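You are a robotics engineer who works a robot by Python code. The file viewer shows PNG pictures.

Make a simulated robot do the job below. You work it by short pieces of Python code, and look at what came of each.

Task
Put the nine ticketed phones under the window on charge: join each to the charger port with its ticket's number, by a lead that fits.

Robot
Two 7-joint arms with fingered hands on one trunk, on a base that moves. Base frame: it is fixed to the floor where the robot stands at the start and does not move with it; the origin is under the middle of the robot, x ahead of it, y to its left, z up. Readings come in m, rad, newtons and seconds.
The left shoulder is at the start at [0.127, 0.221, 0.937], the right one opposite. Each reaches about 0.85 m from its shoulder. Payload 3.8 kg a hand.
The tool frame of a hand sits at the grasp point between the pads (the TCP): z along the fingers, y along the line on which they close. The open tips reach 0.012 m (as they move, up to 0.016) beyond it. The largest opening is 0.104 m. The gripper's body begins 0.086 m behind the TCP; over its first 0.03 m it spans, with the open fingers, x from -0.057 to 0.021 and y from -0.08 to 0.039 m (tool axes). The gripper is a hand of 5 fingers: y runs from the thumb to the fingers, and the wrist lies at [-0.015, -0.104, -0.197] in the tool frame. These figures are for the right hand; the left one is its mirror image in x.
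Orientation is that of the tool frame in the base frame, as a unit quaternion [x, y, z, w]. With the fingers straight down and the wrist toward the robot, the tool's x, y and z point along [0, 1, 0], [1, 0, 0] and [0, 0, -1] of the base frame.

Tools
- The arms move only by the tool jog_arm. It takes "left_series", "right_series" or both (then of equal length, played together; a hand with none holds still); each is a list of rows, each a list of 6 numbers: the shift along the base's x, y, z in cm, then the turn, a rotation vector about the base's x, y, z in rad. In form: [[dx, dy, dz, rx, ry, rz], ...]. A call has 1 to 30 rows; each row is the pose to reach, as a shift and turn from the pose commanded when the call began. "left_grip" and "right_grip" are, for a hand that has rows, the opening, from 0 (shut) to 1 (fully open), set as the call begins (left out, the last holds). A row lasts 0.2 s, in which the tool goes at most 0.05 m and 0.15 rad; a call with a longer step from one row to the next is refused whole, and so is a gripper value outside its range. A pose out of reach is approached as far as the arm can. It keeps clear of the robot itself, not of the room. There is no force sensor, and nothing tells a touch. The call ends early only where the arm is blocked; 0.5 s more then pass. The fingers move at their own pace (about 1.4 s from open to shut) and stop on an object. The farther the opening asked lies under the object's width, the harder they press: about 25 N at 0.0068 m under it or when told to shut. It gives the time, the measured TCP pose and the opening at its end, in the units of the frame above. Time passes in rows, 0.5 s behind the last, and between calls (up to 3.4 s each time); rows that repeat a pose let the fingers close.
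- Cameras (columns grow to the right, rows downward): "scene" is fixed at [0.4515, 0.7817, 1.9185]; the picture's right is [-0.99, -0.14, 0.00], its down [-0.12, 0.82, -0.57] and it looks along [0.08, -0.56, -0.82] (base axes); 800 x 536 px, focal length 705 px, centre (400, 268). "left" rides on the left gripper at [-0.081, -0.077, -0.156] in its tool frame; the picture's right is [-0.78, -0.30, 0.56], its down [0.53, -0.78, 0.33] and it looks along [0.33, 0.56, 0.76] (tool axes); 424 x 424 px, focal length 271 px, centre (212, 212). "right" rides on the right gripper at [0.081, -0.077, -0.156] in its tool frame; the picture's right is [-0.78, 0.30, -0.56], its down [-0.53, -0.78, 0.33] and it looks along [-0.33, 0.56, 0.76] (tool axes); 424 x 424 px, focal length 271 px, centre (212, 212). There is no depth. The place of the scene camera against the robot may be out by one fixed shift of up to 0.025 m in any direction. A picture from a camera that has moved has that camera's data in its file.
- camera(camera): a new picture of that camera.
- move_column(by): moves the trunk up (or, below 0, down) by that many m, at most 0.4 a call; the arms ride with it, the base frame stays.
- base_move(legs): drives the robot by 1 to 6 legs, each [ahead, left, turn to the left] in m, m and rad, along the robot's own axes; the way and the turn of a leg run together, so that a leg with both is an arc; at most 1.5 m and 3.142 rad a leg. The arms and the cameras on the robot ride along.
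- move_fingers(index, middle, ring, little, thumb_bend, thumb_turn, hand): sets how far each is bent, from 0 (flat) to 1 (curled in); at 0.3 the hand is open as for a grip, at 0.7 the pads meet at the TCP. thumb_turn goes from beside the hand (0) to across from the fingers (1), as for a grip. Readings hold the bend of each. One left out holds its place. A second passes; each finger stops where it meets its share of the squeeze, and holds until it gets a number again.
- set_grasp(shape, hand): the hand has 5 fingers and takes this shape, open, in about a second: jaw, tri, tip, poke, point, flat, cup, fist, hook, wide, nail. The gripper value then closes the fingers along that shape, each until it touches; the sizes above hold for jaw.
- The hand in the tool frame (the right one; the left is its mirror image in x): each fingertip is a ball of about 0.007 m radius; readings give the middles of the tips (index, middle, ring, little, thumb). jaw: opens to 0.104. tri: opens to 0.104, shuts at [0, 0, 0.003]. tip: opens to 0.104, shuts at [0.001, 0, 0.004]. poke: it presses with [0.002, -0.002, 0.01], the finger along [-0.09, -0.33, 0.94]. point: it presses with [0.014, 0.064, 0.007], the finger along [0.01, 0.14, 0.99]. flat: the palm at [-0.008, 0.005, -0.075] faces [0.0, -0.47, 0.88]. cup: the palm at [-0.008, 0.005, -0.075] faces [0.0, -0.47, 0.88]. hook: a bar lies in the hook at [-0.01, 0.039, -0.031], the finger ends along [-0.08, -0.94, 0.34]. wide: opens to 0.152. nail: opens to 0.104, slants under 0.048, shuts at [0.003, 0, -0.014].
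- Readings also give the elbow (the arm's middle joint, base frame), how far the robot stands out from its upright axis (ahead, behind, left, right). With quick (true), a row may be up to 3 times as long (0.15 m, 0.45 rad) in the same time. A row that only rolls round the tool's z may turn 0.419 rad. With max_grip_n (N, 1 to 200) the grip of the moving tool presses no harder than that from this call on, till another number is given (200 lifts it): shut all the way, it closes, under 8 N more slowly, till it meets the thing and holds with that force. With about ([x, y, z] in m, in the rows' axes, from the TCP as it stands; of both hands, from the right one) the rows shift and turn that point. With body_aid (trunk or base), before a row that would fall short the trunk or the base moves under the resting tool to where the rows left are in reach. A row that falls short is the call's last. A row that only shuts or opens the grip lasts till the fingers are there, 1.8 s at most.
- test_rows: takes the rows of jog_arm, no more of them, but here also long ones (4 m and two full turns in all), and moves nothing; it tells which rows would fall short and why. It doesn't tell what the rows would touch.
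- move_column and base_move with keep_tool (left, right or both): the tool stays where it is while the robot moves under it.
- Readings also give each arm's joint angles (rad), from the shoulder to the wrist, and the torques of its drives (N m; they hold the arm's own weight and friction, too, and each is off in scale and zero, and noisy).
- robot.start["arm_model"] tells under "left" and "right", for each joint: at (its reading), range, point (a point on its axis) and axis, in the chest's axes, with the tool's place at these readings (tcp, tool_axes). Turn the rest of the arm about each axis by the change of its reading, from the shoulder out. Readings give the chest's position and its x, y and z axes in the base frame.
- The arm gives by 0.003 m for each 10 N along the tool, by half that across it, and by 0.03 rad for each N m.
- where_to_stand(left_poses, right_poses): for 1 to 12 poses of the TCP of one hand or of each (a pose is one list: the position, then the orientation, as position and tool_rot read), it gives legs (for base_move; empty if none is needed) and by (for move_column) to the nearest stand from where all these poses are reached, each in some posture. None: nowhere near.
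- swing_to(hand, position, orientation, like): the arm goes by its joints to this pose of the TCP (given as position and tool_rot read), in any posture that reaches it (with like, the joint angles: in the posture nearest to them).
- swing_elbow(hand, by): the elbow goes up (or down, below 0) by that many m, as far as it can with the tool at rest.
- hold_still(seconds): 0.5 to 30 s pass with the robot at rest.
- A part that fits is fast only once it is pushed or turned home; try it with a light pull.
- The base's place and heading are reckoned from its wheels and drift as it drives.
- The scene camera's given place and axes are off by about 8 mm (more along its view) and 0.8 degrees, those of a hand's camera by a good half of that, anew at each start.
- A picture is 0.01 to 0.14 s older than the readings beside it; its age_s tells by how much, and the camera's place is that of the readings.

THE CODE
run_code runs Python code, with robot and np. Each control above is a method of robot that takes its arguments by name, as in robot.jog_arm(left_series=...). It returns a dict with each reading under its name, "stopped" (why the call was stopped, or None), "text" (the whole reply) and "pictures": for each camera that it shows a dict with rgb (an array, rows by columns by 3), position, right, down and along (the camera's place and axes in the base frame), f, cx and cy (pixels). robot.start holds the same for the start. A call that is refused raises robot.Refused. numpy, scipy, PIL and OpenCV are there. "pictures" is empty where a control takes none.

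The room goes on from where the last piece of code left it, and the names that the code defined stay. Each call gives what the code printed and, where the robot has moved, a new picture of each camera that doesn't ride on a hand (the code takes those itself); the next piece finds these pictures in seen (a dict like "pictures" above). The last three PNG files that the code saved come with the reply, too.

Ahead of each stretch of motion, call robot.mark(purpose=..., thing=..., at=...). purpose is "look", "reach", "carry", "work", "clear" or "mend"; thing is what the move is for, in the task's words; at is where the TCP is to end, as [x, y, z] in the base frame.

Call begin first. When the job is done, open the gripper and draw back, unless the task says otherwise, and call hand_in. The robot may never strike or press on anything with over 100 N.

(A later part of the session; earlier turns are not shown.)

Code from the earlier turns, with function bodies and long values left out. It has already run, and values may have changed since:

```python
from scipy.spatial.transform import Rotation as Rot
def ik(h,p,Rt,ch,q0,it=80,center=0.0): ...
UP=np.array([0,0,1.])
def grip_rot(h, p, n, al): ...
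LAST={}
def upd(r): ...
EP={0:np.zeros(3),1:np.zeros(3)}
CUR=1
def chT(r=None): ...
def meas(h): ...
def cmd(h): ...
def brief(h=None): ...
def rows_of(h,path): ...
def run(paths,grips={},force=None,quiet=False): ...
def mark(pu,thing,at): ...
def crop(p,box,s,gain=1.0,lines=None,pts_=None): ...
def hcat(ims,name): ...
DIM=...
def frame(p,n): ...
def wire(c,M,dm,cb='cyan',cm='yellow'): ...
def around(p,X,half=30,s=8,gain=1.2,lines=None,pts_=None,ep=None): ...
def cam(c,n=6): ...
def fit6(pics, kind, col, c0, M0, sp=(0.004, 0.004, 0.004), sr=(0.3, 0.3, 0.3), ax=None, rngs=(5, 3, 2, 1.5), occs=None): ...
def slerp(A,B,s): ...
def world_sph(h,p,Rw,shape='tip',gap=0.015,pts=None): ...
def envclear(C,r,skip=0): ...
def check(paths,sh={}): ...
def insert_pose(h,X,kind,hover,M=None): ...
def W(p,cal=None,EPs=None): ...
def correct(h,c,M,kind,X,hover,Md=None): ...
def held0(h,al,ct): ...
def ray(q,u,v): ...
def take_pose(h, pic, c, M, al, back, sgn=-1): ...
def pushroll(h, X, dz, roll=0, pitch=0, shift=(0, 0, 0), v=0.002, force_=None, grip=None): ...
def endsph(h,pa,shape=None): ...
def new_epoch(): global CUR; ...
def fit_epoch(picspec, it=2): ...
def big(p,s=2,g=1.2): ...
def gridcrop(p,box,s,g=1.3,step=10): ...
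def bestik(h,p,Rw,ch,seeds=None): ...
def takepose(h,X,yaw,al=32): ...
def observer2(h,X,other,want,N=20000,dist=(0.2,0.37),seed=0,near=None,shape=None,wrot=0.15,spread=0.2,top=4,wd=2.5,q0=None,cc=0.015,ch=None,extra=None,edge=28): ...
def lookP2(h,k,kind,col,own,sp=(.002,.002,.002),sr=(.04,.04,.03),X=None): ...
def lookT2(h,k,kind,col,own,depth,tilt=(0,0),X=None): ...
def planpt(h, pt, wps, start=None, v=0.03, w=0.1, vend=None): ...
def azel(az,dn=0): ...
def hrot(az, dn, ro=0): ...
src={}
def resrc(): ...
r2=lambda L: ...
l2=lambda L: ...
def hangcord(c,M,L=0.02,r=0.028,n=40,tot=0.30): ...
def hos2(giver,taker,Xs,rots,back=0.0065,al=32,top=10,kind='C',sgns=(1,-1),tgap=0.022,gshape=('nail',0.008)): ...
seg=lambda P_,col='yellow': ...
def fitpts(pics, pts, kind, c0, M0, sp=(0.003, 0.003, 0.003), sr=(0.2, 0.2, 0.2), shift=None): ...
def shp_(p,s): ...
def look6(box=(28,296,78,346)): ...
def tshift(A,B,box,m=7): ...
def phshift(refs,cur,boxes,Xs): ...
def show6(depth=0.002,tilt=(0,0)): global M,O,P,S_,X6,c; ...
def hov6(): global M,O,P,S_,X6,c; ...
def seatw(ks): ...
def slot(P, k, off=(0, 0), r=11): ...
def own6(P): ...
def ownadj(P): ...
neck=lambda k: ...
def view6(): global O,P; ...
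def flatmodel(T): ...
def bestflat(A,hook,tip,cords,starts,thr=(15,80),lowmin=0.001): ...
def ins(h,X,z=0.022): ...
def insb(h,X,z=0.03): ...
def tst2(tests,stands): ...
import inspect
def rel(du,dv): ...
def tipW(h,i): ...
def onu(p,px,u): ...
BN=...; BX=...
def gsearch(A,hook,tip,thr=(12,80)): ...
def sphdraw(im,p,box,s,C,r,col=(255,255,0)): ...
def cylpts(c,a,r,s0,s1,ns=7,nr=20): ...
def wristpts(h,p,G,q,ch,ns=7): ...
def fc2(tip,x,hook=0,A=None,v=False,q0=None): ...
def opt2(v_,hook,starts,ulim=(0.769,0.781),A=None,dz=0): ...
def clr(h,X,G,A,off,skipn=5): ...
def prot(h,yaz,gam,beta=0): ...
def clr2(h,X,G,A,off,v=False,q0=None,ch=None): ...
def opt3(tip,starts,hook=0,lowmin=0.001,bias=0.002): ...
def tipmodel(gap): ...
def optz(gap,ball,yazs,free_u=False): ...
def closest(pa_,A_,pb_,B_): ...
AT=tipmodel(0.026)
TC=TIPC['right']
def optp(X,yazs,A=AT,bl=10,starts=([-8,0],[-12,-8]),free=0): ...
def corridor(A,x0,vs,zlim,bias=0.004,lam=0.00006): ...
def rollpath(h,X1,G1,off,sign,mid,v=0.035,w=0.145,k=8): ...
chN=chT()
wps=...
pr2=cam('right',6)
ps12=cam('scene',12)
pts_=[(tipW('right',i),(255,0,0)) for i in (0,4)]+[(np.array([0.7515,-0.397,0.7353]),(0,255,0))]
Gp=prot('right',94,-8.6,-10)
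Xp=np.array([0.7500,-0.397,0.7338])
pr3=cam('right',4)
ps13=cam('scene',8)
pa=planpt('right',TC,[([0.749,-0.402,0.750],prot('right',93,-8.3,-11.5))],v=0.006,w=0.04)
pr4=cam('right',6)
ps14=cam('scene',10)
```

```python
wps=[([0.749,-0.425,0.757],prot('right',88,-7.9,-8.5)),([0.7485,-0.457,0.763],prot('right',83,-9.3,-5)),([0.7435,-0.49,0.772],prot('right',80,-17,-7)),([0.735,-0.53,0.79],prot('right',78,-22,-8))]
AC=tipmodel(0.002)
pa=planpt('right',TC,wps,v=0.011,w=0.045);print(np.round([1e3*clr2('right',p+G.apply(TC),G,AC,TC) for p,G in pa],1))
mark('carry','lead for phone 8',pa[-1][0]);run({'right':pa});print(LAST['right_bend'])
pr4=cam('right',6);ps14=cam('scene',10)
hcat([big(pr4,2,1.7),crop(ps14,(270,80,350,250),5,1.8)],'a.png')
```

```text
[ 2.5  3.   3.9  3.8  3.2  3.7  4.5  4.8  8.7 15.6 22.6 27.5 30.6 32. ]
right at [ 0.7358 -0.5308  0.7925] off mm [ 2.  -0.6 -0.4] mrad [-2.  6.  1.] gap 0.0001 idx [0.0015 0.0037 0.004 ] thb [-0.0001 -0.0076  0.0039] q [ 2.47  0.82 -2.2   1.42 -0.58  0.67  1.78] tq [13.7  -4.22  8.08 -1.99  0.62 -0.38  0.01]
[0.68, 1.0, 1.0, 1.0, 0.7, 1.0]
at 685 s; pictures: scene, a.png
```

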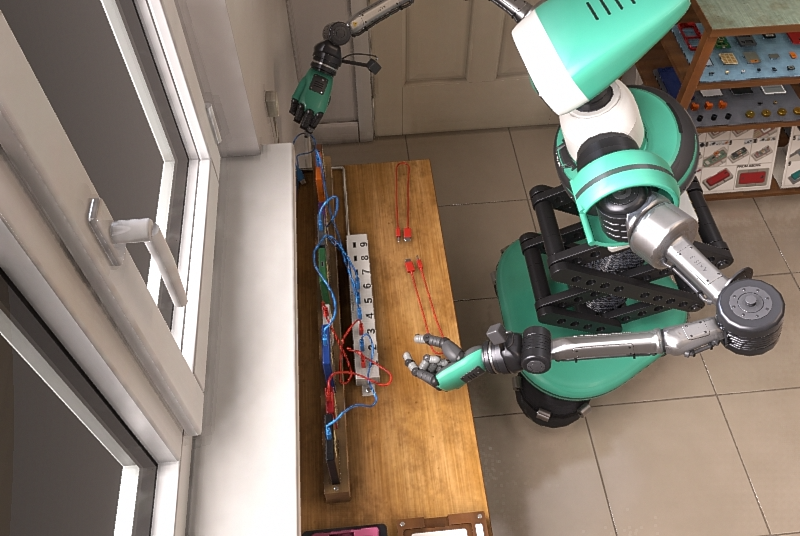

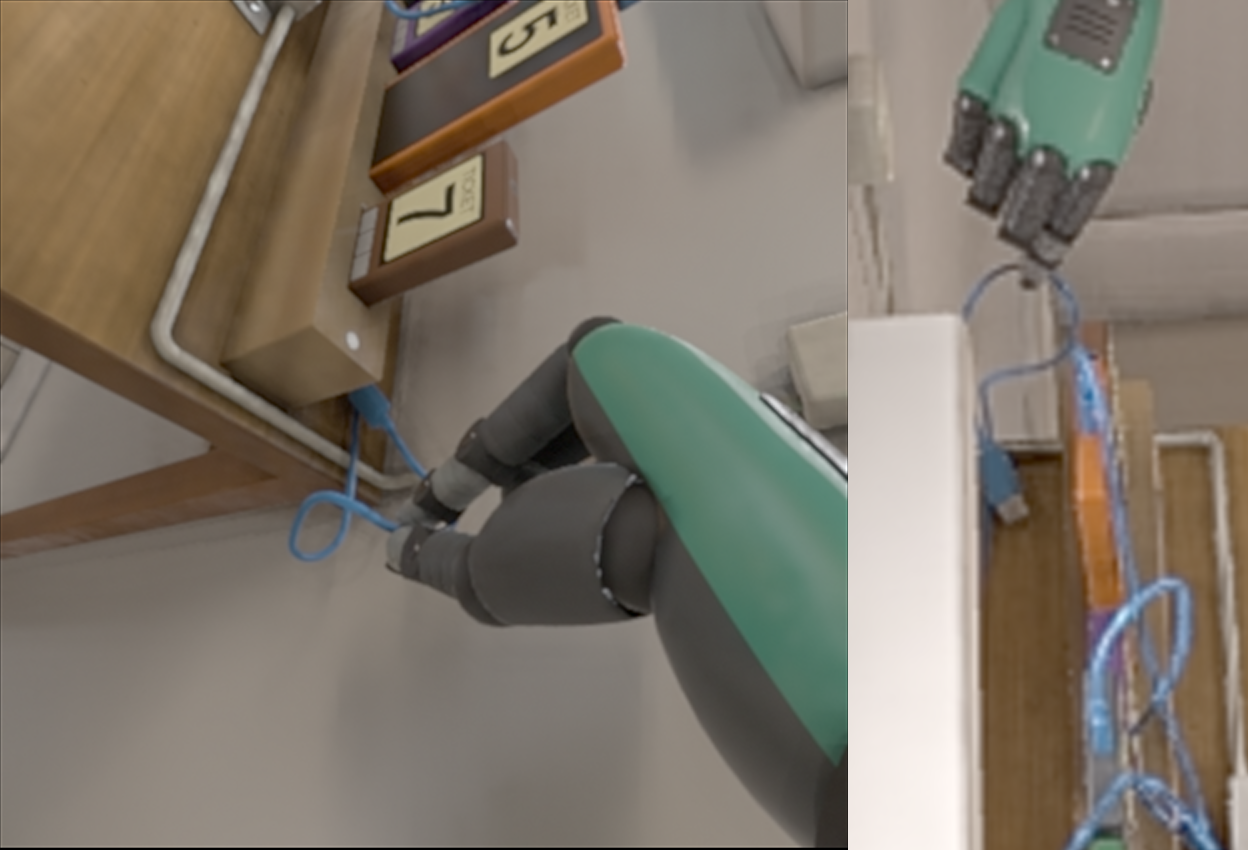

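```python
resrc()
ks=[k for k in sorted(src) if 'pinchrot(' in src[k]];print(ks)
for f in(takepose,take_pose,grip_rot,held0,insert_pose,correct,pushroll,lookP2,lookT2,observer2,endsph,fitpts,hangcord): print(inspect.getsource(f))
```

```text
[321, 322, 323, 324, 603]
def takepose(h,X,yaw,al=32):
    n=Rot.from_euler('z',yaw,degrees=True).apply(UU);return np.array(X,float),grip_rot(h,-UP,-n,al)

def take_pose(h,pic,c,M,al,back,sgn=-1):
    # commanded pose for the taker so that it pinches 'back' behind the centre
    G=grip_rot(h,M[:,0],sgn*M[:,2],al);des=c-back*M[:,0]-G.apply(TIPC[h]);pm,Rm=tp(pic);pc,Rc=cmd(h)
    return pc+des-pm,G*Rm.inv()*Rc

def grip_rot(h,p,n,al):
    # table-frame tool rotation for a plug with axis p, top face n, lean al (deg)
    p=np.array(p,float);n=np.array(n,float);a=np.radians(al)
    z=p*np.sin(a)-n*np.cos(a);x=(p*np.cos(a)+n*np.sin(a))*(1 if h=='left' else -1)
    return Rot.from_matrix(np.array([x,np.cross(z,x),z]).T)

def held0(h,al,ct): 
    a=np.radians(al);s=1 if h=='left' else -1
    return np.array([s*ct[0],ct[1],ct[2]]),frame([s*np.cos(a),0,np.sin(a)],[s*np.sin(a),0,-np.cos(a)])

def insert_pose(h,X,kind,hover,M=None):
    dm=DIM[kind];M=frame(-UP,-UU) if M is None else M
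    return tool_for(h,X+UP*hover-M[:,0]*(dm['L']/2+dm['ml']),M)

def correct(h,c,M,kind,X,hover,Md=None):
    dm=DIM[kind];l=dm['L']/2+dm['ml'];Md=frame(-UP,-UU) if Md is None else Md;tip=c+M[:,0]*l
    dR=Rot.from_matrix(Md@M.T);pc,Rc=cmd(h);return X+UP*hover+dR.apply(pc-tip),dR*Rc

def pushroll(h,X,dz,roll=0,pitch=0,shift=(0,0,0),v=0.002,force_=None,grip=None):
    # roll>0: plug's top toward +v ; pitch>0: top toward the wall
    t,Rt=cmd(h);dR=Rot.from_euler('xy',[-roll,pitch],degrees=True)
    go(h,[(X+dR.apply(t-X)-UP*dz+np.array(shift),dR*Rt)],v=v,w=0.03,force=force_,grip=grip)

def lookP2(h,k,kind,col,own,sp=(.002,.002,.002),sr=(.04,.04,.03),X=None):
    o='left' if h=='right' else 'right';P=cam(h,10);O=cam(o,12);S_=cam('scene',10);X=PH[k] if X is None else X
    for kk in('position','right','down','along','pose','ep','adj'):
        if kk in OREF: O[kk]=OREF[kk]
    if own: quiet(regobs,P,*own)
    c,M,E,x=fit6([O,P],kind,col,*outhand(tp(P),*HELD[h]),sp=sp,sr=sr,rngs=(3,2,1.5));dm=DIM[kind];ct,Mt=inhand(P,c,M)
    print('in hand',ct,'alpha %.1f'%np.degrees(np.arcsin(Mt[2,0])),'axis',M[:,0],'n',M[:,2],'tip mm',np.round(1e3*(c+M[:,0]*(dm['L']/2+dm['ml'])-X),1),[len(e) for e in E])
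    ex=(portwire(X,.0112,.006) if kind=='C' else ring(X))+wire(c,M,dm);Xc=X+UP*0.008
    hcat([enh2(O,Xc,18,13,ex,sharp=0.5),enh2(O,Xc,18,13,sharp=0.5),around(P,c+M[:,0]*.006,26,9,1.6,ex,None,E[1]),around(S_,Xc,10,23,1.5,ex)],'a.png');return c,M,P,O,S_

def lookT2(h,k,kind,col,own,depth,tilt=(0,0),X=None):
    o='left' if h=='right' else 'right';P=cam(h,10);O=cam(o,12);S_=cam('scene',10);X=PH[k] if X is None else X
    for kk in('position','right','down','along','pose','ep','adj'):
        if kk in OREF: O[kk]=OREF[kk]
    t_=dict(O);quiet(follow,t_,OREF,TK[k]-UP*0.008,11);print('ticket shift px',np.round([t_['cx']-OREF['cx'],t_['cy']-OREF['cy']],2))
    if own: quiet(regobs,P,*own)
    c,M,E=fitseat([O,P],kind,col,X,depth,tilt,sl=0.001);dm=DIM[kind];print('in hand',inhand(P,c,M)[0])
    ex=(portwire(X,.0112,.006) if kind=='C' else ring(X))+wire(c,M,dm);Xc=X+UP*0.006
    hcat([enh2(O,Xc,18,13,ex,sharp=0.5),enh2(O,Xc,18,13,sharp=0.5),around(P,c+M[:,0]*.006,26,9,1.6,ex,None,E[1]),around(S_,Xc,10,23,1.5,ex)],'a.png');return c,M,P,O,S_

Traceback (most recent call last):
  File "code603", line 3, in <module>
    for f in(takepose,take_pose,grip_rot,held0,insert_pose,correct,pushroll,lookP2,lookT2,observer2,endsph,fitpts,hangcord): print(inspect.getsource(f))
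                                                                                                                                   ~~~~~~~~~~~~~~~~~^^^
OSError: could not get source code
at 685 s; pictures: none, as the robot has not moved
```

```python
import re
def showdef(name):
    for k in sorted(src,reverse=True):
        m=re.search(r'^def %s\(.*?(?=^\S)'%name,src[k]+'\nX',re.S|re.M)
        if m: print(m.group(0).rstrip());return
for n in('observer2','endsph','fitpts','hangcord','hos2','regobs','regauto','seeat','lookA3','lookS3','plugsph'): showdef(n)
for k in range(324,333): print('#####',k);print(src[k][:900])
```

```text
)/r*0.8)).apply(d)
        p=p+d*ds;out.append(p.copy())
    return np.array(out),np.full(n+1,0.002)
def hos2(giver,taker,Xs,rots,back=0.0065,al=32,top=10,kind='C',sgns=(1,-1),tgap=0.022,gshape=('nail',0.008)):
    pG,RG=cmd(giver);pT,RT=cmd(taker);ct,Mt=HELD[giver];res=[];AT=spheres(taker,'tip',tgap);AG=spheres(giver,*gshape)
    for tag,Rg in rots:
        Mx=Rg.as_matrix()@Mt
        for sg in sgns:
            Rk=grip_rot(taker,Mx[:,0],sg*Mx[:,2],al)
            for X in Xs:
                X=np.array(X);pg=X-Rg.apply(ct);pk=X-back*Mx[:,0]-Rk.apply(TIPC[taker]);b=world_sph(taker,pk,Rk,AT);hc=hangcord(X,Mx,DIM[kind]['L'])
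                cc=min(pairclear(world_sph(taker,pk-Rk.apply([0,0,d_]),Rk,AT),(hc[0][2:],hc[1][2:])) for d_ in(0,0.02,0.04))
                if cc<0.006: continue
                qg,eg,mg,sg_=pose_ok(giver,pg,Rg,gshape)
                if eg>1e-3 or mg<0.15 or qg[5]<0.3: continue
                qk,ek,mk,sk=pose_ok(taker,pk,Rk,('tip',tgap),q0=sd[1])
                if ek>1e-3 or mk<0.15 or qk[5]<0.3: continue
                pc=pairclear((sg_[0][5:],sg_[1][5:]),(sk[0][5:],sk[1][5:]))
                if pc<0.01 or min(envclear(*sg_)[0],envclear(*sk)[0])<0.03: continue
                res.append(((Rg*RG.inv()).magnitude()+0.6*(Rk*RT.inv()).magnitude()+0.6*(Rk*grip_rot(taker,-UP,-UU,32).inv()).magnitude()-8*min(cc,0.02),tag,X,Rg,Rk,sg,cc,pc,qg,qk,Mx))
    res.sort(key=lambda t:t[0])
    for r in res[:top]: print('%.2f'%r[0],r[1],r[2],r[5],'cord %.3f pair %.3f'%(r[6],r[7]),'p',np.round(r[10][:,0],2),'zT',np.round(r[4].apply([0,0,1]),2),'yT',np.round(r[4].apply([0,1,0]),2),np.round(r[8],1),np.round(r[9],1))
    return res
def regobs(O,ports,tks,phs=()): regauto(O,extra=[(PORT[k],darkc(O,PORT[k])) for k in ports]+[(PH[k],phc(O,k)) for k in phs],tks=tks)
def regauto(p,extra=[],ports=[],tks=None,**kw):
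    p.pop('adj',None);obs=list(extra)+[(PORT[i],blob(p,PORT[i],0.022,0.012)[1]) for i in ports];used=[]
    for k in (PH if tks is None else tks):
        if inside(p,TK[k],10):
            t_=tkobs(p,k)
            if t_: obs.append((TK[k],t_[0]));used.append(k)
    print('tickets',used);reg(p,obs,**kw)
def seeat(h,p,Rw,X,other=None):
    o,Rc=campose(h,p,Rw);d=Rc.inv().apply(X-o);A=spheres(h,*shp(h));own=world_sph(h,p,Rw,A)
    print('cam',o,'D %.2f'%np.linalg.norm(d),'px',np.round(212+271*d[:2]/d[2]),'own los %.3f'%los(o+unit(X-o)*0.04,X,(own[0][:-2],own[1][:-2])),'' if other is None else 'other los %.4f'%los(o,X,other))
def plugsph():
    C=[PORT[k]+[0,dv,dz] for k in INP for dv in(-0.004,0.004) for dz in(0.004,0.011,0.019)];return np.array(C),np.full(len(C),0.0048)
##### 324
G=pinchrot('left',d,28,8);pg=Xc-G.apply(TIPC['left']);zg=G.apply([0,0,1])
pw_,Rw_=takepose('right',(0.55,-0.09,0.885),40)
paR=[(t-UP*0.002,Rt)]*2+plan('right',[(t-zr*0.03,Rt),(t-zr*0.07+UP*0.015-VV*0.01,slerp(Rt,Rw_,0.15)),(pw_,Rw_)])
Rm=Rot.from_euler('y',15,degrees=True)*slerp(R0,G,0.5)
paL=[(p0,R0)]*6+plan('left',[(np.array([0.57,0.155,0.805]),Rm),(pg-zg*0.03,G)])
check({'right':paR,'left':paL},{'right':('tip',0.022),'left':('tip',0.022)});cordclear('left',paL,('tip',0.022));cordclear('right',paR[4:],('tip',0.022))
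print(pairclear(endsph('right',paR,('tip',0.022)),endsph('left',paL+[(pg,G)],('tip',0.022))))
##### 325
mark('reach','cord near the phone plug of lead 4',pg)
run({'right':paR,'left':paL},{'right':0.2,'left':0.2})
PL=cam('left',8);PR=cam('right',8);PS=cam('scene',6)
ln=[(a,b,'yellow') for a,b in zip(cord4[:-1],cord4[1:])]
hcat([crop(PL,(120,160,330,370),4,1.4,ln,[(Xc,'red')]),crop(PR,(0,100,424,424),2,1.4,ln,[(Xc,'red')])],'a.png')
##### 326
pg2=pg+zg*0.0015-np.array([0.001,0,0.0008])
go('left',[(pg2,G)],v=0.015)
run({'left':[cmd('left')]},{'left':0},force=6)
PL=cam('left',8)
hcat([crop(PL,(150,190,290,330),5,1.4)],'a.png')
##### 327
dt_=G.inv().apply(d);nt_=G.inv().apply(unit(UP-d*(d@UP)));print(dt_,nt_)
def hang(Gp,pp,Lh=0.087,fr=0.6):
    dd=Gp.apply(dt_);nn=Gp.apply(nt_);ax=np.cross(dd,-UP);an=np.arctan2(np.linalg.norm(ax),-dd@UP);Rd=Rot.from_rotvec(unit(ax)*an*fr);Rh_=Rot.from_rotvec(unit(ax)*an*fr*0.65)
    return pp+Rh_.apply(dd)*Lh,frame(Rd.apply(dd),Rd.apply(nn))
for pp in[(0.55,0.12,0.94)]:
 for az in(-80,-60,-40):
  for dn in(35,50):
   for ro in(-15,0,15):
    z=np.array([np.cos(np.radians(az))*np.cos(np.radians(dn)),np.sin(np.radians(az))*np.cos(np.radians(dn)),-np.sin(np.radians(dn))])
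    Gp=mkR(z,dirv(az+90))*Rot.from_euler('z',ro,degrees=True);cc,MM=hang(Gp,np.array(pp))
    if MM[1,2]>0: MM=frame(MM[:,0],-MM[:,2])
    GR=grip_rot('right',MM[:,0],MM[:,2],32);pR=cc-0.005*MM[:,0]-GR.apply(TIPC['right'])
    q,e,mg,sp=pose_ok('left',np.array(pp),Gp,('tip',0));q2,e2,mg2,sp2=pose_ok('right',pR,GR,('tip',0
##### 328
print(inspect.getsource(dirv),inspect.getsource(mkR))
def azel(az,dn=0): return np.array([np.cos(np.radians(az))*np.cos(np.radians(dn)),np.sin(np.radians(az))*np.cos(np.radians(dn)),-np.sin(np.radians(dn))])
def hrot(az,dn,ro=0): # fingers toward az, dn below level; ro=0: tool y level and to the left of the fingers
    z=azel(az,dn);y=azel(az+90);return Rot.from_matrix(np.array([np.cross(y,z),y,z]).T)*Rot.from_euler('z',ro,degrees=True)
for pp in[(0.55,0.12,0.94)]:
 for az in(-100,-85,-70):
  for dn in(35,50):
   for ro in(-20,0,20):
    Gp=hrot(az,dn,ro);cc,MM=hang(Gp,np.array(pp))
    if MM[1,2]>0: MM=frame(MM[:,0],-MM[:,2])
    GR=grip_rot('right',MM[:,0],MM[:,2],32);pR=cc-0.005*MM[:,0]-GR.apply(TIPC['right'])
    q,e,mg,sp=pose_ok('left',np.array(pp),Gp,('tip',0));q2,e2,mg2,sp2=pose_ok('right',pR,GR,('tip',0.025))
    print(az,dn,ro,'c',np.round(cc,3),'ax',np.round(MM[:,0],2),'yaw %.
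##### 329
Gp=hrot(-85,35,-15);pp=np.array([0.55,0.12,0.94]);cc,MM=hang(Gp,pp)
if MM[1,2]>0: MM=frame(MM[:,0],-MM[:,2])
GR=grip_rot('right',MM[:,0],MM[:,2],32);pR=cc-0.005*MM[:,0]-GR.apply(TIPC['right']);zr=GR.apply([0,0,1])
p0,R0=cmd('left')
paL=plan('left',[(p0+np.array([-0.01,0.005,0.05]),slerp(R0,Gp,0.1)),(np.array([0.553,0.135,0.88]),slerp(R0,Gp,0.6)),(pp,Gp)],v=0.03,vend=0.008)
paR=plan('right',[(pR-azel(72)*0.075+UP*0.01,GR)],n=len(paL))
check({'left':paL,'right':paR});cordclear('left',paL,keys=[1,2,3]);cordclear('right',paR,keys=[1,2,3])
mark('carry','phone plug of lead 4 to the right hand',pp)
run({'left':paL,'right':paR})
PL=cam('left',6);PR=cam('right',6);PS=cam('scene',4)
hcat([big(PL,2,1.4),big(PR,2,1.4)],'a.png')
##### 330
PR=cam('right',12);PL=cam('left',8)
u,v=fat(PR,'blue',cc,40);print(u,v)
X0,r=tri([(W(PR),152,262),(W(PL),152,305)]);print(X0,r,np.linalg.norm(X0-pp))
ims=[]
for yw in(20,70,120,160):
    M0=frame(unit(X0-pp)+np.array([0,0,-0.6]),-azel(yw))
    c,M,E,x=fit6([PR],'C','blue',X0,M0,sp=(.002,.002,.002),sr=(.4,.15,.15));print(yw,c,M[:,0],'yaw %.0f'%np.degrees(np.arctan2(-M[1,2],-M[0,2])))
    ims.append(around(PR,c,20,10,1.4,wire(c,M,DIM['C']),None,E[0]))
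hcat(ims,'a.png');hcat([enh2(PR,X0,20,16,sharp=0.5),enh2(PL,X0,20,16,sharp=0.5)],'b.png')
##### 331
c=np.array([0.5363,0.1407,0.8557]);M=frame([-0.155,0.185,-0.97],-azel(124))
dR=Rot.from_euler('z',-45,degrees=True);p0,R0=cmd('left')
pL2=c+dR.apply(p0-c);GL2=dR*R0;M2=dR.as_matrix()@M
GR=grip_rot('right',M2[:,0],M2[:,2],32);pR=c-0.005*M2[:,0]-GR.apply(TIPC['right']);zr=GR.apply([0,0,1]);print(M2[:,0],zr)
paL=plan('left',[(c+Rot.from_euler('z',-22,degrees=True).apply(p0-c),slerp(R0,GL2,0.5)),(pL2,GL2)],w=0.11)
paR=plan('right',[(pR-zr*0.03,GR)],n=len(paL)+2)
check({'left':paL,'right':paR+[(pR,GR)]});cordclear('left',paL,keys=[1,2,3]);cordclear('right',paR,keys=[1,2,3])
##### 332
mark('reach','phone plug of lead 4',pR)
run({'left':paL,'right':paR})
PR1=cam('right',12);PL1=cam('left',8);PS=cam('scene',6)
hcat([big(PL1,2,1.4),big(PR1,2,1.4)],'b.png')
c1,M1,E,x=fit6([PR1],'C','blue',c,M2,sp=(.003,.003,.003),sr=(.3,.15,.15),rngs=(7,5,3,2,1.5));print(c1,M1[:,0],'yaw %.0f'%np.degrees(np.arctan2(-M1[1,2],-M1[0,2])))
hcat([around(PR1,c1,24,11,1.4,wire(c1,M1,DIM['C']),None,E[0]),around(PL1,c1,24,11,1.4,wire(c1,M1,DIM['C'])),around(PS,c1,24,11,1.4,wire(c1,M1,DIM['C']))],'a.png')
at 685 s; pictures: none, as the robot has not moved
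```

```python
Gf=prot('right',25,0,-45);p0,G0=cmd('right')
wps=[([0.722,-0.535,0.88],slerp(G0,Gf,0.18)),([0.705,-0.54,1.0],slerp(G0,Gf,0.5)),([0.655,-0.52,1.09],slerp(G0,Gf,0.8)),([0.625,-0.41,1.13],Gf)]
pa=planpt('right',TC,wps,v=0.028,w=0.1,vend=0.008);check({'right':pa},{'right':('tip',0.002)});t=robot.test_rows(right_series=rows_of('right',pa))['text'];print(t[:60])
print([envclear(*world_sph('right',p,G,'tip',0.002))[:3:2] for p,G in pa[::3]])
```

```text
right n 18 err 0.1696 margin 0.00 |j6| 0.69 body ((0.0342, 8, 'wall'), 0) fingers ((0.0552, 1, 'box'), 3) q [ 1.64 -0.25 -0.02  1.98 -2.86  1.79  3.  ]
between (0.4567, 17)
right hand would fall short: row 16, 17, 18 (row 16: joint 5
[(0.0342, 'wall'), (0.0452, 'box'), (0.0626, 'wall'), (0.0958, 'wall'), (0.1417, 'wall'), (0.1609, 'wall')]
at 686 s; pictures: scene
```

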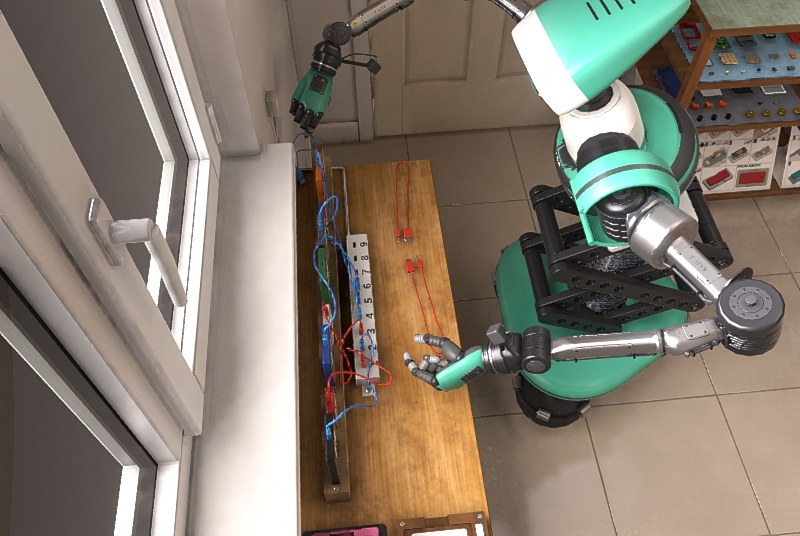

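```python
res=[];qR=np.array(LAST['right_joint angles'])
for az in(20,45,70,95):
  for dn in(10,30,50,70):
    for ro in range(60,241,30):
        G=hrot(az,dn,ro);X=np.array([0.625,-0.41,1.13]);q,e,m,pts=ik('right',X-G.apply(TC),G,chN,[2.4,0.8,-2.1,1.5,-1.5,1.2,0.8],40,0.3)
        if e<1e-3 and m>0.3 and q[5]>0.4: res.append((round(np.degrees((G*G0.inv()).magnitude())),az,dn,ro,np.round(G.apply([1,0,0]),2).tolist(),round(m,2),np.round(q,1).tolist()))
for r in sorted(res)[:22]: print(r)
```

```text
(15, 45, 70, 60, [-0.94, 0.28, -0.17], np.float64(0.38), [2.6, 0.6, -1.4, 1.2, -0.9, 1.3, 2.6])
(25, 70, 70, 90, [-0.94, 0.34, -0.0], np.float64(0.32), [2.6, 0.6, -1.4, 1.1, -0.8, 1.3, 2.7])
(26, 45, 50, 60, [-0.88, 0.34, -0.32], np.float64(0.48), [2.5, 0.9, -1.3, 1.5, -0.9, 0.9, 2.5])
(30, 70, 70, 60, [-0.97, -0.15, -0.17], np.float64(0.34), [2.6, 0.4, -1.4, 0.7, -0.6, 1.7, 2.1])
(38, 70, 50, 60, [-0.94, -0.06, -0.32], np.float64(0.54), [2.4, 0.7, -1.3, 1.1, -0.5, 1.3, 2.0])
(38, 70, 50, 90, [-0.94, 0.34, -0.0], np.float64(0.44), [2.5, 0.8, -1.4, 1.4, -0.6, 0.9, 2.6])
(44, 45, 30, 60, [-0.79, 0.44, -0.43], np.float64(0.55), [2.4, 1.0, -1.4, 1.8, -0.6, 0.5, 2.2])
(46, 95, 50, 90, [-1.0, -0.09, -0.0], np.float64(0.54), [2.4, 0.6, -1.4, 0.9, -0.3, 1.4, 2.2])
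(53, 70, 30, 60, [-0.9, 0.06, -0.43], np.float64(0.69), [2.3, 0.8, -1.3, 1.4, -0.2, 1.0, 1.7])
(55, 70, 30, 90, [-0.94, 0.34, -0.0], np.float64(0.61), [2.4, 1.0, -1.4, 1.7, -0.2, 0.6, 2.2])
(62, 95, 30, 90, [-1.0, -0.09, -0.0], np.float64(0.7), [2.3, 0.7, -1.4, 1.1, -0.0, 1.2, 2.0])
(66, 95, 30, 120, [-0.88, 0.17, 0.43], np.float64(0.49), [2.4, 0.9, -1.5, 1.4, -0.1, 0.8, 2.5])
(70, 95, 30, 60, [-0.84, -0.32, -0.43], np.float64(0.33), [2.3, 0.4, -1.3, 0.7, -0.0, 1.7, 1.6])
(71, 70, 10, 60, [-0.84, 0.21, -0.49], np.float64(0.88), [2.1, 0.9, -1.3, 1.5, 0.2, 0.9, 1.2])
(73, 70, 10, 90, [-0.94, 0.34, -0.0], np.float64(0.74), [2.0, 1.0, -1.2, 1.8, 0.5, 0.5, 1.4])
(80, 45, 30, 120, [-0.44, 0.79, 0.43], np.float64(0.41), [2.4, 1.0, -1.3, 2.1, -2.3, 0.8, -1.7])
(81, 70, 50, 150, [-0.24, 0.79, 0.56], np.float64(0.51), [2.5, 0.8, -1.2, 1.7, -1.6, 1.1, -2.1])
(84, 95, 10, 60, [-0.86, -0.16, -0.49], np.float64(0.52), [2.1, 0.5, -1.2, 0.9, 0.2, 1.5, 1.4])
(88, 20, 70, 120, [0.15, 0.97, 0.17], np.float64(0.3), [2.7, 0.5, -1.3, 1.5, -1.8, 1.7, -1.9])
(90, 20, 50, 120, [0.06, 0.94, 0.32], np.float64(0.4), [2.6, 0.7, -1.3, 1.9, -2.1, 1.5, -1.7])
(90, 95, 50, 180, [-0.07, 0.76, 0.64], np.float64(0.48), [2.5, 0.7, -1.2, 1.4, -1.3, 1.4, -2.1])
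(91, 70, 30, 150, [-0.32, 0.58, 0.75], np.float64(0.57), [2.4, 1.0, -1.3, 1.9, -1.7, 0.7, -1.8])
at 686 s; pictures: none, as the robot has not moved
```

```python
Gf=hrot(72,50,65)
wps=[([0.722,-0.535,0.88],slerp(G0,Gf,0.25)),([0.70,-0.54,1.0],slerp(G0,Gf,0.6)),([0.65,-0.52,1.09],slerp(G0,Gf,0.85)),([0.62,-0.41,1.13],Gf)]
pa=planpt('right',TC,wps,v=0.028,w=0.1,vend=0.008);check({'right':pa},{'right':('tip',0.002)});t=robot.test_rows(right_series=rows_of('right',pa))['text'];print(t[:60])
if t.startswith('every'):
    mark('carry','lead for phone 8',pa[-1][0]);run({'right':pa})
    pr4=cam('right',4);ps14=cam('scene',6)
    hcat([big(pr4,2,1.5),crop(ps14,(280,0,440,240),4,1.4)],'a.png')
```

```text
right n 18 err 0.0000 margin 0.48 |j6| 0.73 body ((0.0337, 8, 'wall'), 0) fingers ((0.0557, 0, 'rack'), 0) q [ 2.33  0.68 -1.19  1.17 -0.56  1.29  2.1 ]
between (0.5393, 17)
every row is in reach
right fingertips at the last pose, as 
right at [ 0.6201 -0.4122  1.1306] off mm [ 0.8 -0.2 -1.9] mrad [ 4.  5. -1.] gap 0.0001 idx [0.0015 0.0037 0.004 ] thb [-0.0001 -0.0076  0.0039] q [ 2.69  0.69 -1.8   1.16 -0.08  1.22  1.86] tq [12.46 -3.35  6.64 -1.62  0.91 -0.59  0.05]
at 690 s; pictures: scene, a.png
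```

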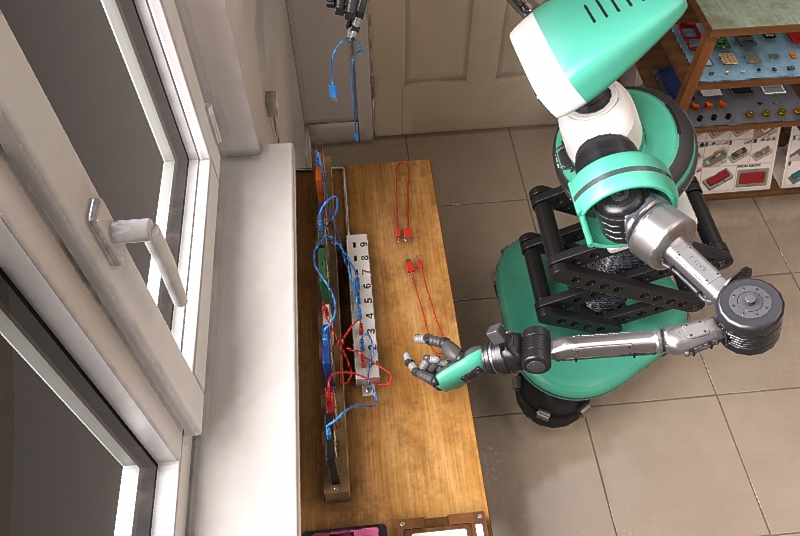

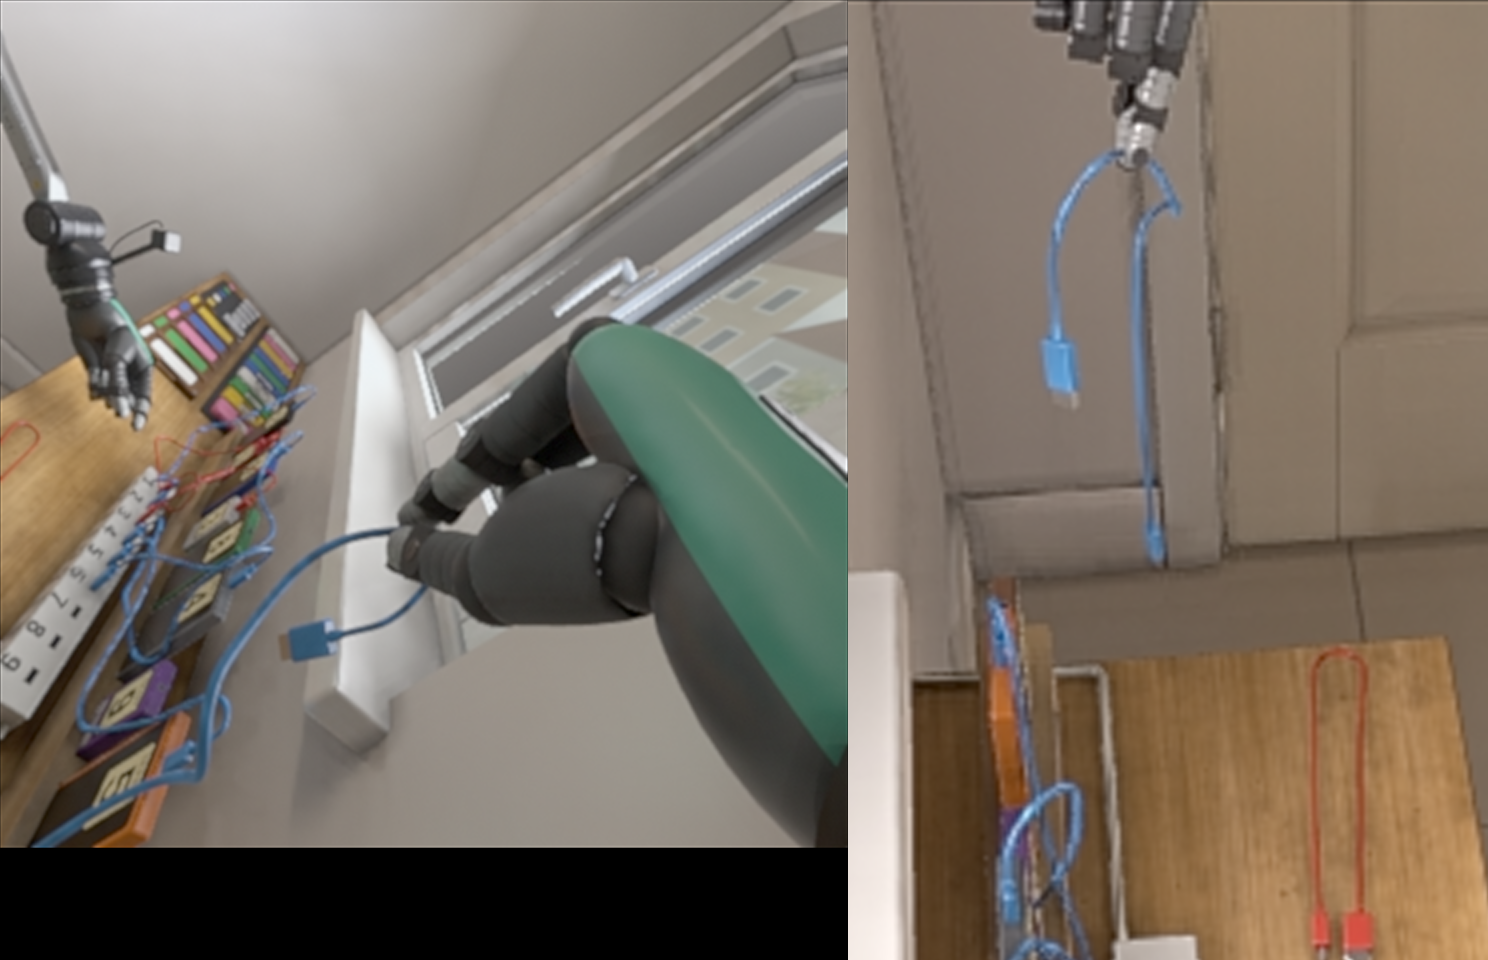

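```python
D2=np.array([-0.125,0.143,0])
mark('carry','lead for phone 8',cmd('right')[0]+D2)
r=upd(robot.base_move(legs=[[-0.125,0.143,0]],keep_tool='left'));print(r['stopped'],r['robot x, y, heading']);new_epoch()
brief('left');brief('right')
pl=cam('left',5);pr=cam('right',5);ps=cam('scene',6);e0=EP[CUR].copy()
fit_epoch([(pl,[1,6,3,8],[7,8,9])]);print(EP[CUR]-e0)
hcat([big(pl,2),big(pr,2)],'a.png')
```

```text
None [-0.0485, -0.2136, 0.225]
left at [0.5564 0.0523 0.7973] off mm [0. 0. 0.] mrad [0. 0. 0.] gap 0.0212 idx [-0.0004  0.0183  0.0039] thb [ 0.0002 -0.0191  0.0022] q [ 1.97  1.46 -1.71  2.16 -2.62  0.61 -0.27] tq [ 8.99  0.11  8.96  0.16 -0.7  -0.41 -0.08]
right at [ 0.4999 -0.2685  1.1303] off mm [0. 0. 0.] mrad [0. 0. 0.] gap 0.0001 idx [0.0015 0.0037 0.004 ] thb [-0.0001 -0.0076  0.0039] q [ 2.69  0.69 -1.8   1.16 -0.08  1.21  1.86] tq [12.93 -3.89  6.73 -1.89  1.01 -0.47  0.06]
EP [-0.0024 -0.0018  0.0046] [('left', ('tk', 1), [-0.1, 0.1]), ('left', ('tk', 6), [0.0, 0.1]), ('left', ('tk', 3), [0.0, -0.6]), ('left', ('tk', 8), [0.0, 0.2]), ('left', ('port', 7), [0.0, -0.0]), ('left', ('port', 8), [-0.1, -0.0]), ('left', ('port', 9), [-0.1, 0.0])]
[ 0.0012  0.0005 -0.0017]
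at 695 s; pictures: scene, a.png
```

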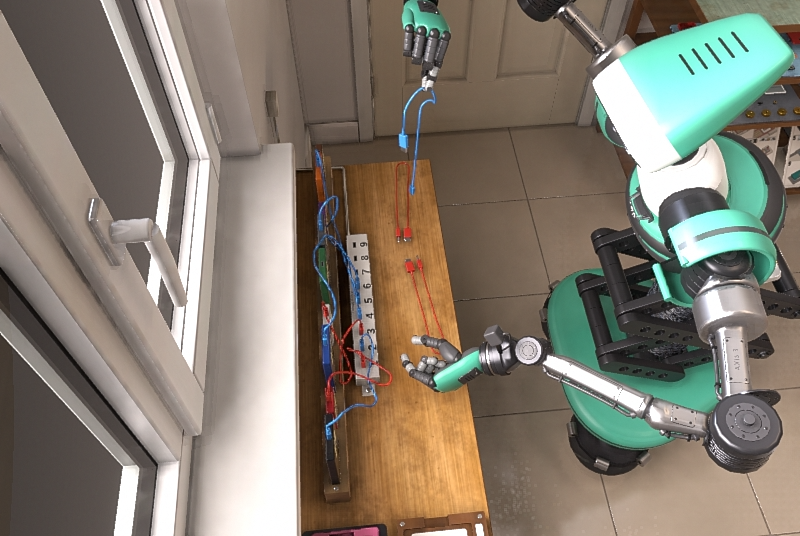

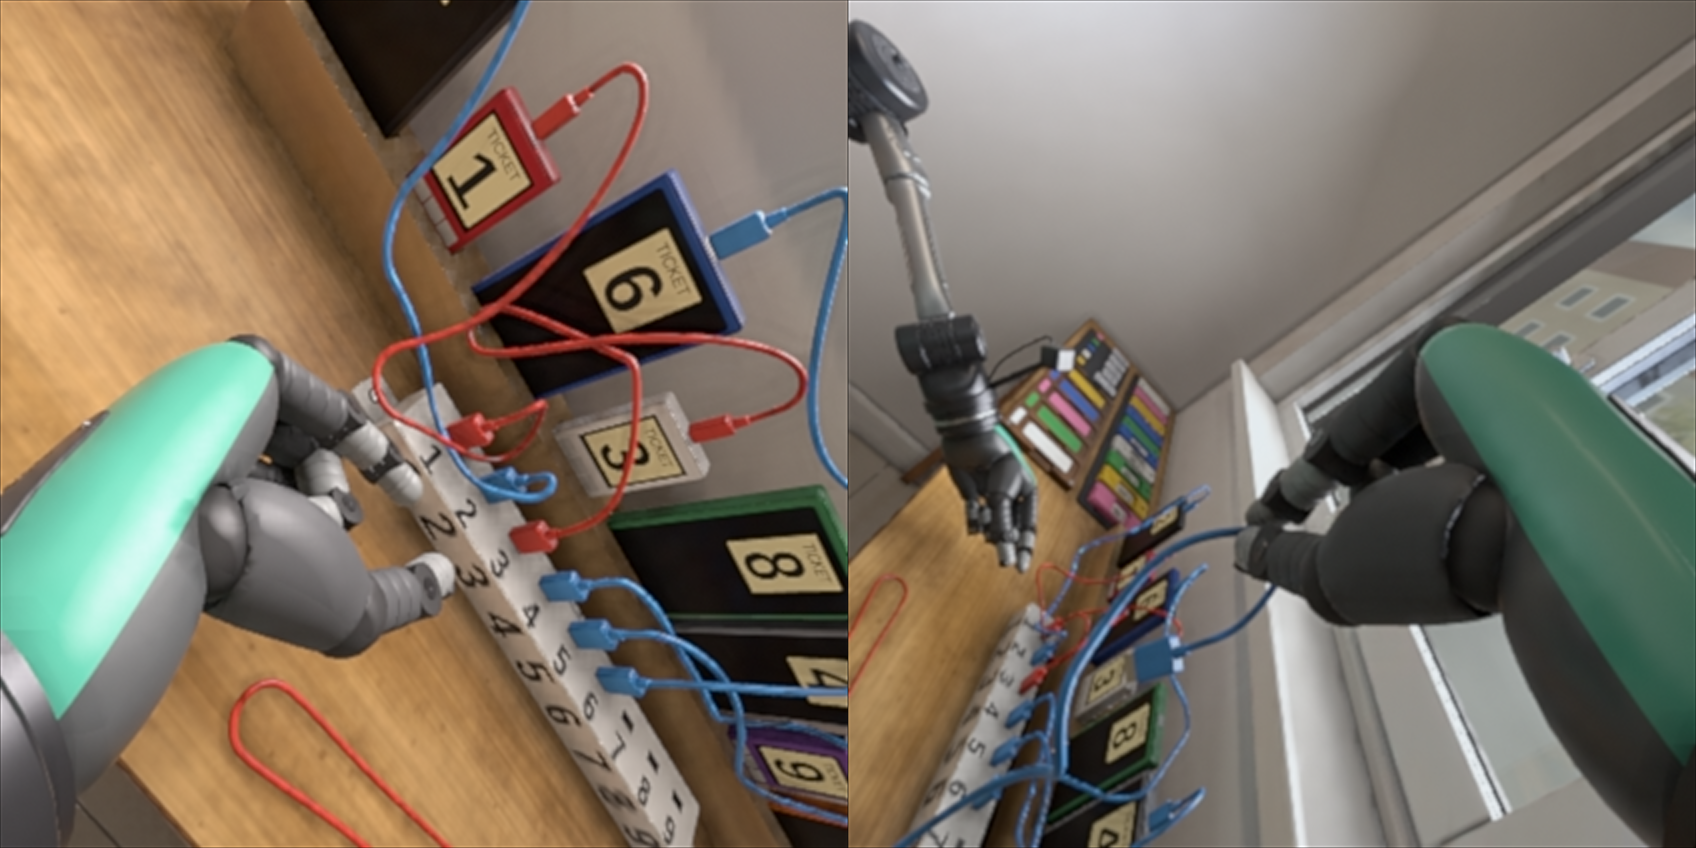

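```python
ps=cam('scene',12)
gridcrop(ps,(395,170,435,205),24,1.5,5).save('a.png')
o,d=ray(W(ps),413,190);pin=meas('right')[0]+meas('right')[1].apply(TC);t=((pin-o)[:2]@d[:2])/(d[:2]@d[:2]);print(pin,o+t*d)
ks=[k for k in sorted(src) if 'take_pose(' in src[k]];print(ks[-8:])
k0=[k for k in ks if k<600][-1]
for k in range(k0-2,k0+7): print('#####',k);print(src[k][:1300])
```

```text
[ 0.5013 -0.2668  1.1279] [ 0.5207 -0.2691  0.8644]
[395, 397, 420, 423, 446, 462, 464, 479]
##### 477
PL=cam('left',14);PR=cam('right',10);PS=cam('scene',12)
c0,M0=outhand(tp(PL),*HELD['left']);il,tl=tipsW('left',PL)
hcat([enh2(PL,c0,26,12,wire(c0,M0,DIM['C'])+circ(il,.007,PL)+circ(tl,.007,PL),sharp=0.5),enh2(PL,c0,26,12,sharp=0.5),around(PS,c0,21,15,1.2,wire(c0,M0,DIM['C'])+circ(il,.007,PS)+circ(tl,.007,PS))],'a.png')
hcat([gridcrop(PR,(140,265,195,320),12),gridcrop(PS,(395,228,428,261),20)],'b.png');print(LAST['left_bend'],LAST['left_fingertips'])

##### 478
quiet(regauto,PR,ports=[8,9],tks=[8,9,5,3,7])
X0,r_=tri([(W(PR),166.3,283.3),(W(PS),409.6,246.5)]);print(X0,r_)
res=[]
for yw in(15,30,45):
    c,M,E,x=fit6([PR,PS],'A','blue',X0,frame(-UP,-azel(yw)),sp=(.003,)*3,sr=(.3,.2,.2),rngs=(4,3,2,1.5));print(c,M[:,0],'yaw %.1f'%np.degrees(np.arctan2(-M[1,2],-M[0,2])));res.append((c,M,E))
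c,M,E=res[1]
hcat([around(PR,c,25,12,1.4,wire(c,M,DIM['A']),None,E[0]),around(PS,c,15,20,1.3,wire(c,M,DIM['A']),None,E[1])],'a.png')

##### 479
pt,Gt=take_pose('right',PR,c,M,32,0.0055,sgn=1);zr=Gt.apply([0,0,1])
paR=plan('right',[(pt-zr*0.035,Gt),(pt,Gt)],v=0.018,vend=0.007);check({'right':paR},{'right':('tip',0.03)})
tx=robot.test_rows(right_series=rows_of('right',paR))['text'];print(tx[:100])
if tx.startswith('every'):
    run({'right':[cmd('right')]+paR},{'right':0.29})
    P=cam('right',12);S_=cam('scene',12);quiet(regauto,P,ports=[8,9],tks=[8,9,5,3,7])
    c,M,E,x=fit6([P,S_],'A','blue',c,M,sp=(.002,)*3,sr=(.1,.1,.1),rngs=(4,3,2,1.5));pinchinfo('right',P,c,M);i_,t_=tipsW('right',P)
    hcat([around(P,c,30,10,1.4,wire(c,M,DIM['A']),None,E[0]),around(S_,c,20,15,1.3,wire(c,M,DIM['A'])+circ(i_,.007,S_)+circ(t_,.007,S_),None,E[1])],'a.png')

##### 480
t,Rt=cmd('right')
run({'right':[(t+M[:,2]*0.0013,Rt)]*3},{'right':0},force=12)
P=cam('right',12);S_=cam('scene',12);quiet(regauto,P,ports=[8,9],tks=[8,9,5,3,7])
c,M,E,x=fit6([P,S_],'A','blue',c,M,sp=(.002,)*3,sr=(.1,.1,.1),rngs=(4,3,2,1.5));pinchinfo('right',P,c,M);i_,t_=tipsW('right',P)
hcat([around(P,c,30,10,1.4,wire(c,M,DIM['A']),None,E[0]),around(S_,c,20,15,1.3,wire(c,M,DIM['A'])+circ(i_,.007,S_)+circ(t_,.007,S_),None,E[1])],'a.png');brief('left')

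##### 481
HELD['right']=held0('right',31,(0.005,-0.0006,0.0072))
X=PORT[6];ph,Gh=insert_pose('right',X,'A',0.005);t,Rt=cmd('right');p0,R0=cmd('left')
paR=plan('right',[(ph+np.array([-0.04,-0.004,0.018]),slerp(Rt,Gh,0.9)),(ph+np.array([-0.012,0,0.004]),Gh),(ph,Gh)],v=0.02,vend=0.008)
check({'right':paR});cordclear('right',paR)
oth=endsph('right',paR)
ob=observer2('left',X+UP*0.004,oth,unit([-0.52,0.77,0.37]),shape=('tip',0.008),N=30000,dist=(0.27,0.37),spread=0.06,cc=0.025,q0=np.array([1.2,1.1,-0.8,2.0,-2.6,0.4,-1.2]),wrot=0.15,near=(np.array([0.55,0.0,0.84]),mkR([0.45,-0.83,-0.3],[0.89,0.38,0.25])),top=6,lim=600,j6=0.25)

##### 482
cands=[(np.array([0.565,0.05,0.80]),mkR([0.6,-0.78,-0.16],[0.76,0.63,-0.2])),(np.array([0.555,0.06,0.80]),mkR([0.55,-0.82,-0.12],[0.78,0.57,-0.28])),(np.array([0.56,0.055,0.795]),mkR([0.52,-0.84,-0.15],[0.82,0.54,-0.15])),ob[3]]
for po,Ro in cands:
    seeat('left',po,Ro,X+UP*0.003,oth);seeat('left',po,Ro,X+UP*0.003,plugsph())
    paL=plan('left',[((0.56,-0.02,1.03),slerp(R0,Ro,0.5)),((0.55,0.04,0.88),slerp(R0,Ro,0.9)),(po,Ro)],vend=0.02)
    pR=[(t,Rt)]*3+paR
    check({'left':paL,'right':pR});cordclear('left',paL)
    n=max(len(paL),len(pR));print(robot.test_rows(left_series=rows_of('left',pad(paL,n)),right_series=rows_of('right',pad(pR,n)))['text'][:60],max(np.linalg.norm(a[0]-b[0]) for a,b in zip(pad(paL,n),pad(pR,n))),np.linalg.norm(p0-t))

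##### 483
HELD['left']=held0('left',31,(0.0042,-0.002,0.009))
X=PH[6];ph,Gh=insert_pose('left',X,'C',0.008);print(ph)
paL=plan('left',[((0.59,-0.02,1.06),slerp(R0,Gh,0.6)),(ph+np.array([-0.035,-0.003,0.035]),Gh),(ph,Gh)],vend=0.01)
check({'left':paL});cordclear('left',paL);cordclear('left',[(ph-UP*0.017,Gh)],('tip',0.02));print(robot.test_rows(left_series=rows_of('left',paL+[(ph-UP*0.02,Gh)]))['text'][:200])
oth=endsph('left',paL)
ob=observer2('right',X+UP*0.004,oth,unit([-0.56,-0.77,0.3]),shape=('tip',0.011),N=30000,dist=(0.25,0.36),spread=0.07,cc=0.03,wrot=0.15,near=(np.array([0.55,-0.1,0.88]),Rt),top=6,lim=600,j6=0.3)

##### 484
ob=observer2('right',X+UP*0.004,oth,unit([-0.56,-0.77,0.3]),shape=('tip',0.011),N=20000,dist=(0.31,0.35),spread=0.06,cc=0.035,wrot=0.15,near=(np.array([0.56,-0.12,0.86]),Rt),top=5,lim=600,j6=0.3,wd=0.5,edge=45)
po,Ro=ob[0]
pR=[(t,Rt)]*2+plan('right',[(po,Ro)],v=0.012,w=0.07)
check({'left':paL,'right':pR});cordclear('right',pR)
n=max(len(paL),len(pR));print(robot.test_rows(left_series=rows_of('left',pad(paL,n)),right_series=rows_of('right',pad(pR,n)))['text'][:60],[round(np.linalg.norm(a[0]-b[0]),3) for a,b in zip(pad(paL,n),pad(pR,n))])

##### 485
paL=plan('left',[((0.59,-0.02,1.06),slerp(R0,Gh,0.6)),(ph+np.array([-0.035,-0.003,0.035]),Gh),(ph+UP*0.004,Gh)],v=0.035,vend=0.01)
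mark('carry','phone plug of the lead for phone 6 to phone 6',ph)
run({'left':paL,'right':pR})
PL=cam('left',10);PR=cam('right',10);PS=cam('scene',10)
hcat([big(PL,2,1.4),big(PR,2,1.4)],'a.png')
at 697 s; pictures: a.png
```

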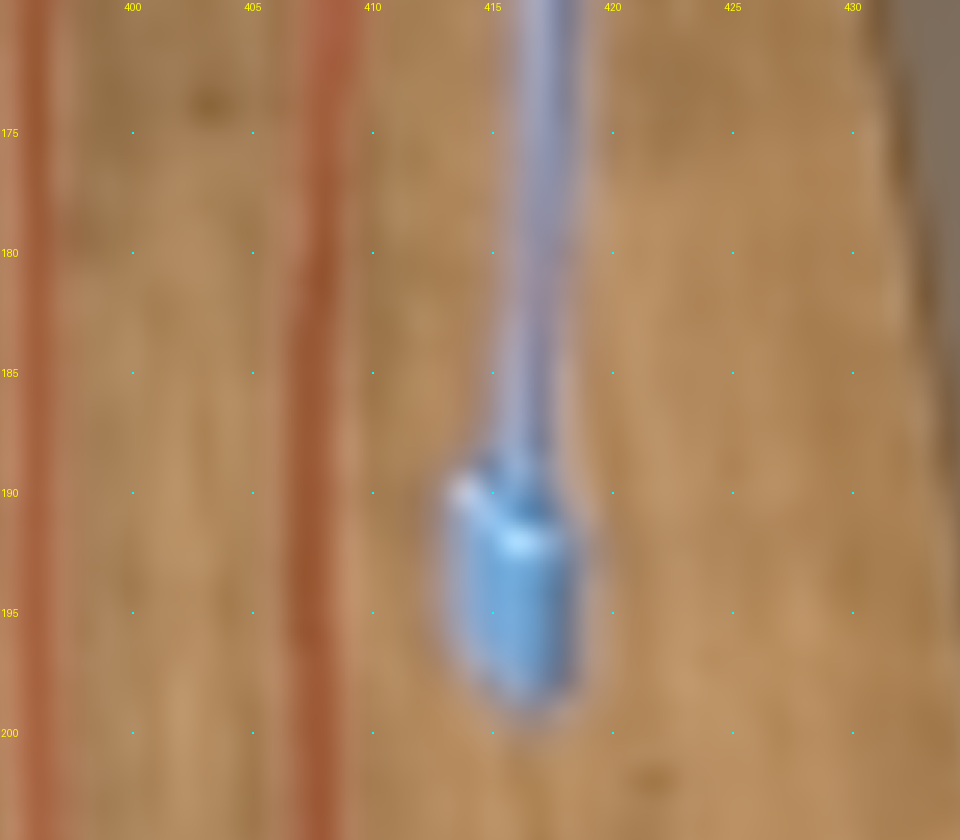

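```python
o,d=ray(W(ps),415.7,194.3);t=((pin-o)[:2]@d[:2])/(d[:2]@d[:2]);X0=o+t*d;print(X0);ims=[]
for yw in(10,35,60,100,140):
    c,M,E,x=fit6([ps],'C','blue',X0,frame(-UP,-azel(yw)),sp=(.002,)*3,sr=(.3,.08,.08),rngs=(3,2,1.5));print(yw,np.round(c,4),np.round(M[:,0],2),'yaw %.0f'%np.degrees(np.arctan2(-M[1,2],-M[0,2])))
    ims.append(around(ps,c,9,20,1.3,wire(c,M,DIM['C'])))
hcat(ims,'a.png')
for X in[(0.51,-0.27,0.86),(0.51,-0.2,0.86),(0.53,-0.15,0.85)]:
    out=[]
    for yw in(-60,-40,-20,0,15,30):
        G=takepose('left',X,yw)[1];q,e,m=bestik('left',np.array(X),G,chT(),[LAST['left_joint angles'],[2.3,0.3,-2,1.8,-2.4,1.7,0.1]]);out.append('%d:%s'%(yw,'%.2f(%.1f,%.1f)'%(m,q[4],q[5]) if e<1e-3 else 'X'))
    print(X,out)
p0,G0=cmd('right');qR=np.array(LAST['right_joint angles'])
for X in[(0.50,-0.27,1.13),(0.50,-0.2,1.13),(0.52,-0.15,1.12)]:
    out=[]
    for tz in(-70,-55,-40,-20,0):
        G=Rot.from_euler('z',tz,degrees=True)*G0;q,e,m,_=ik('right',np.array(X),G,chT(),qR,40,0.3);out.append('%d:%s'%(tz,'%.2f(%.1f,%.1f)'%(m,q[5],q[6]) if e<1e-3 else 'X'))
    print(X,out)
```

```text
[ 0.5152 -0.2686  0.8515]
10 [ 0.5148 -0.2694  0.8522] [ 0.01 -0.01 -1.  ] yaw 16
35 [ 0.5149 -0.2695  0.8522] [-0.   -0.01 -1.  ] yaw 18
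60 [ 0.5147 -0.2694  0.8521] [-0.01 -0.02 -1.  ] yaw 23
100 [ 0.5155 -0.2694  0.8521] [ 0.    0.02 -1.  ] yaw 83
140 [ 0.5149 -0.2695  0.8523] [-0.1   0.02 -0.99] yaw 155
(0.51, -0.27, 0.86) ['-60:0.28(-2.6,1.2)', '-40:0.46(-2.4,1.5)', '-20:0.28(-2.1,1.7)', '0:0.11(-1.8,1.9)', '15:X', '30:X']
(0.51, -0.2, 0.86) ['-60:0.26(-2.6,1.1)', '-40:0.31(-2.5,1.5)', '-20:0.29(-2.2,1.7)', '0:0.16(-1.8,1.8)', '15:0.06(-1.7,2.0)', '30:X']
(0.53, -0.15, 0.85) ['-60:0.28(-2.6,1.0)', '-40:0.26(-2.6,1.4)', '-20:0.32(-2.3,1.7)', '0:0.19(-2.0,1.8)', '15:0.11(-1.7,1.9)', '30:0.00(-1.5,2.0)']
(0.5, -0.27, 1.13) ['-70:X', '-55:X', '-40:X', '-20:0.47(0.9,2.4)', '0:0.53(1.3,2.0)']
(0.5, -0.2, 1.13) ['-70:X', '-55:X', '-40:X', '-20:0.39(0.8,2.5)', '0:0.51(1.1,2.1)']
(0.52, -0.15, 1.12) ['-70:X', '-55:X', '-40:X', '-20:0.36(0.7,2.5)', '0:0.51(1.1,2.0)']
at 697 s; pictures: a.png
```

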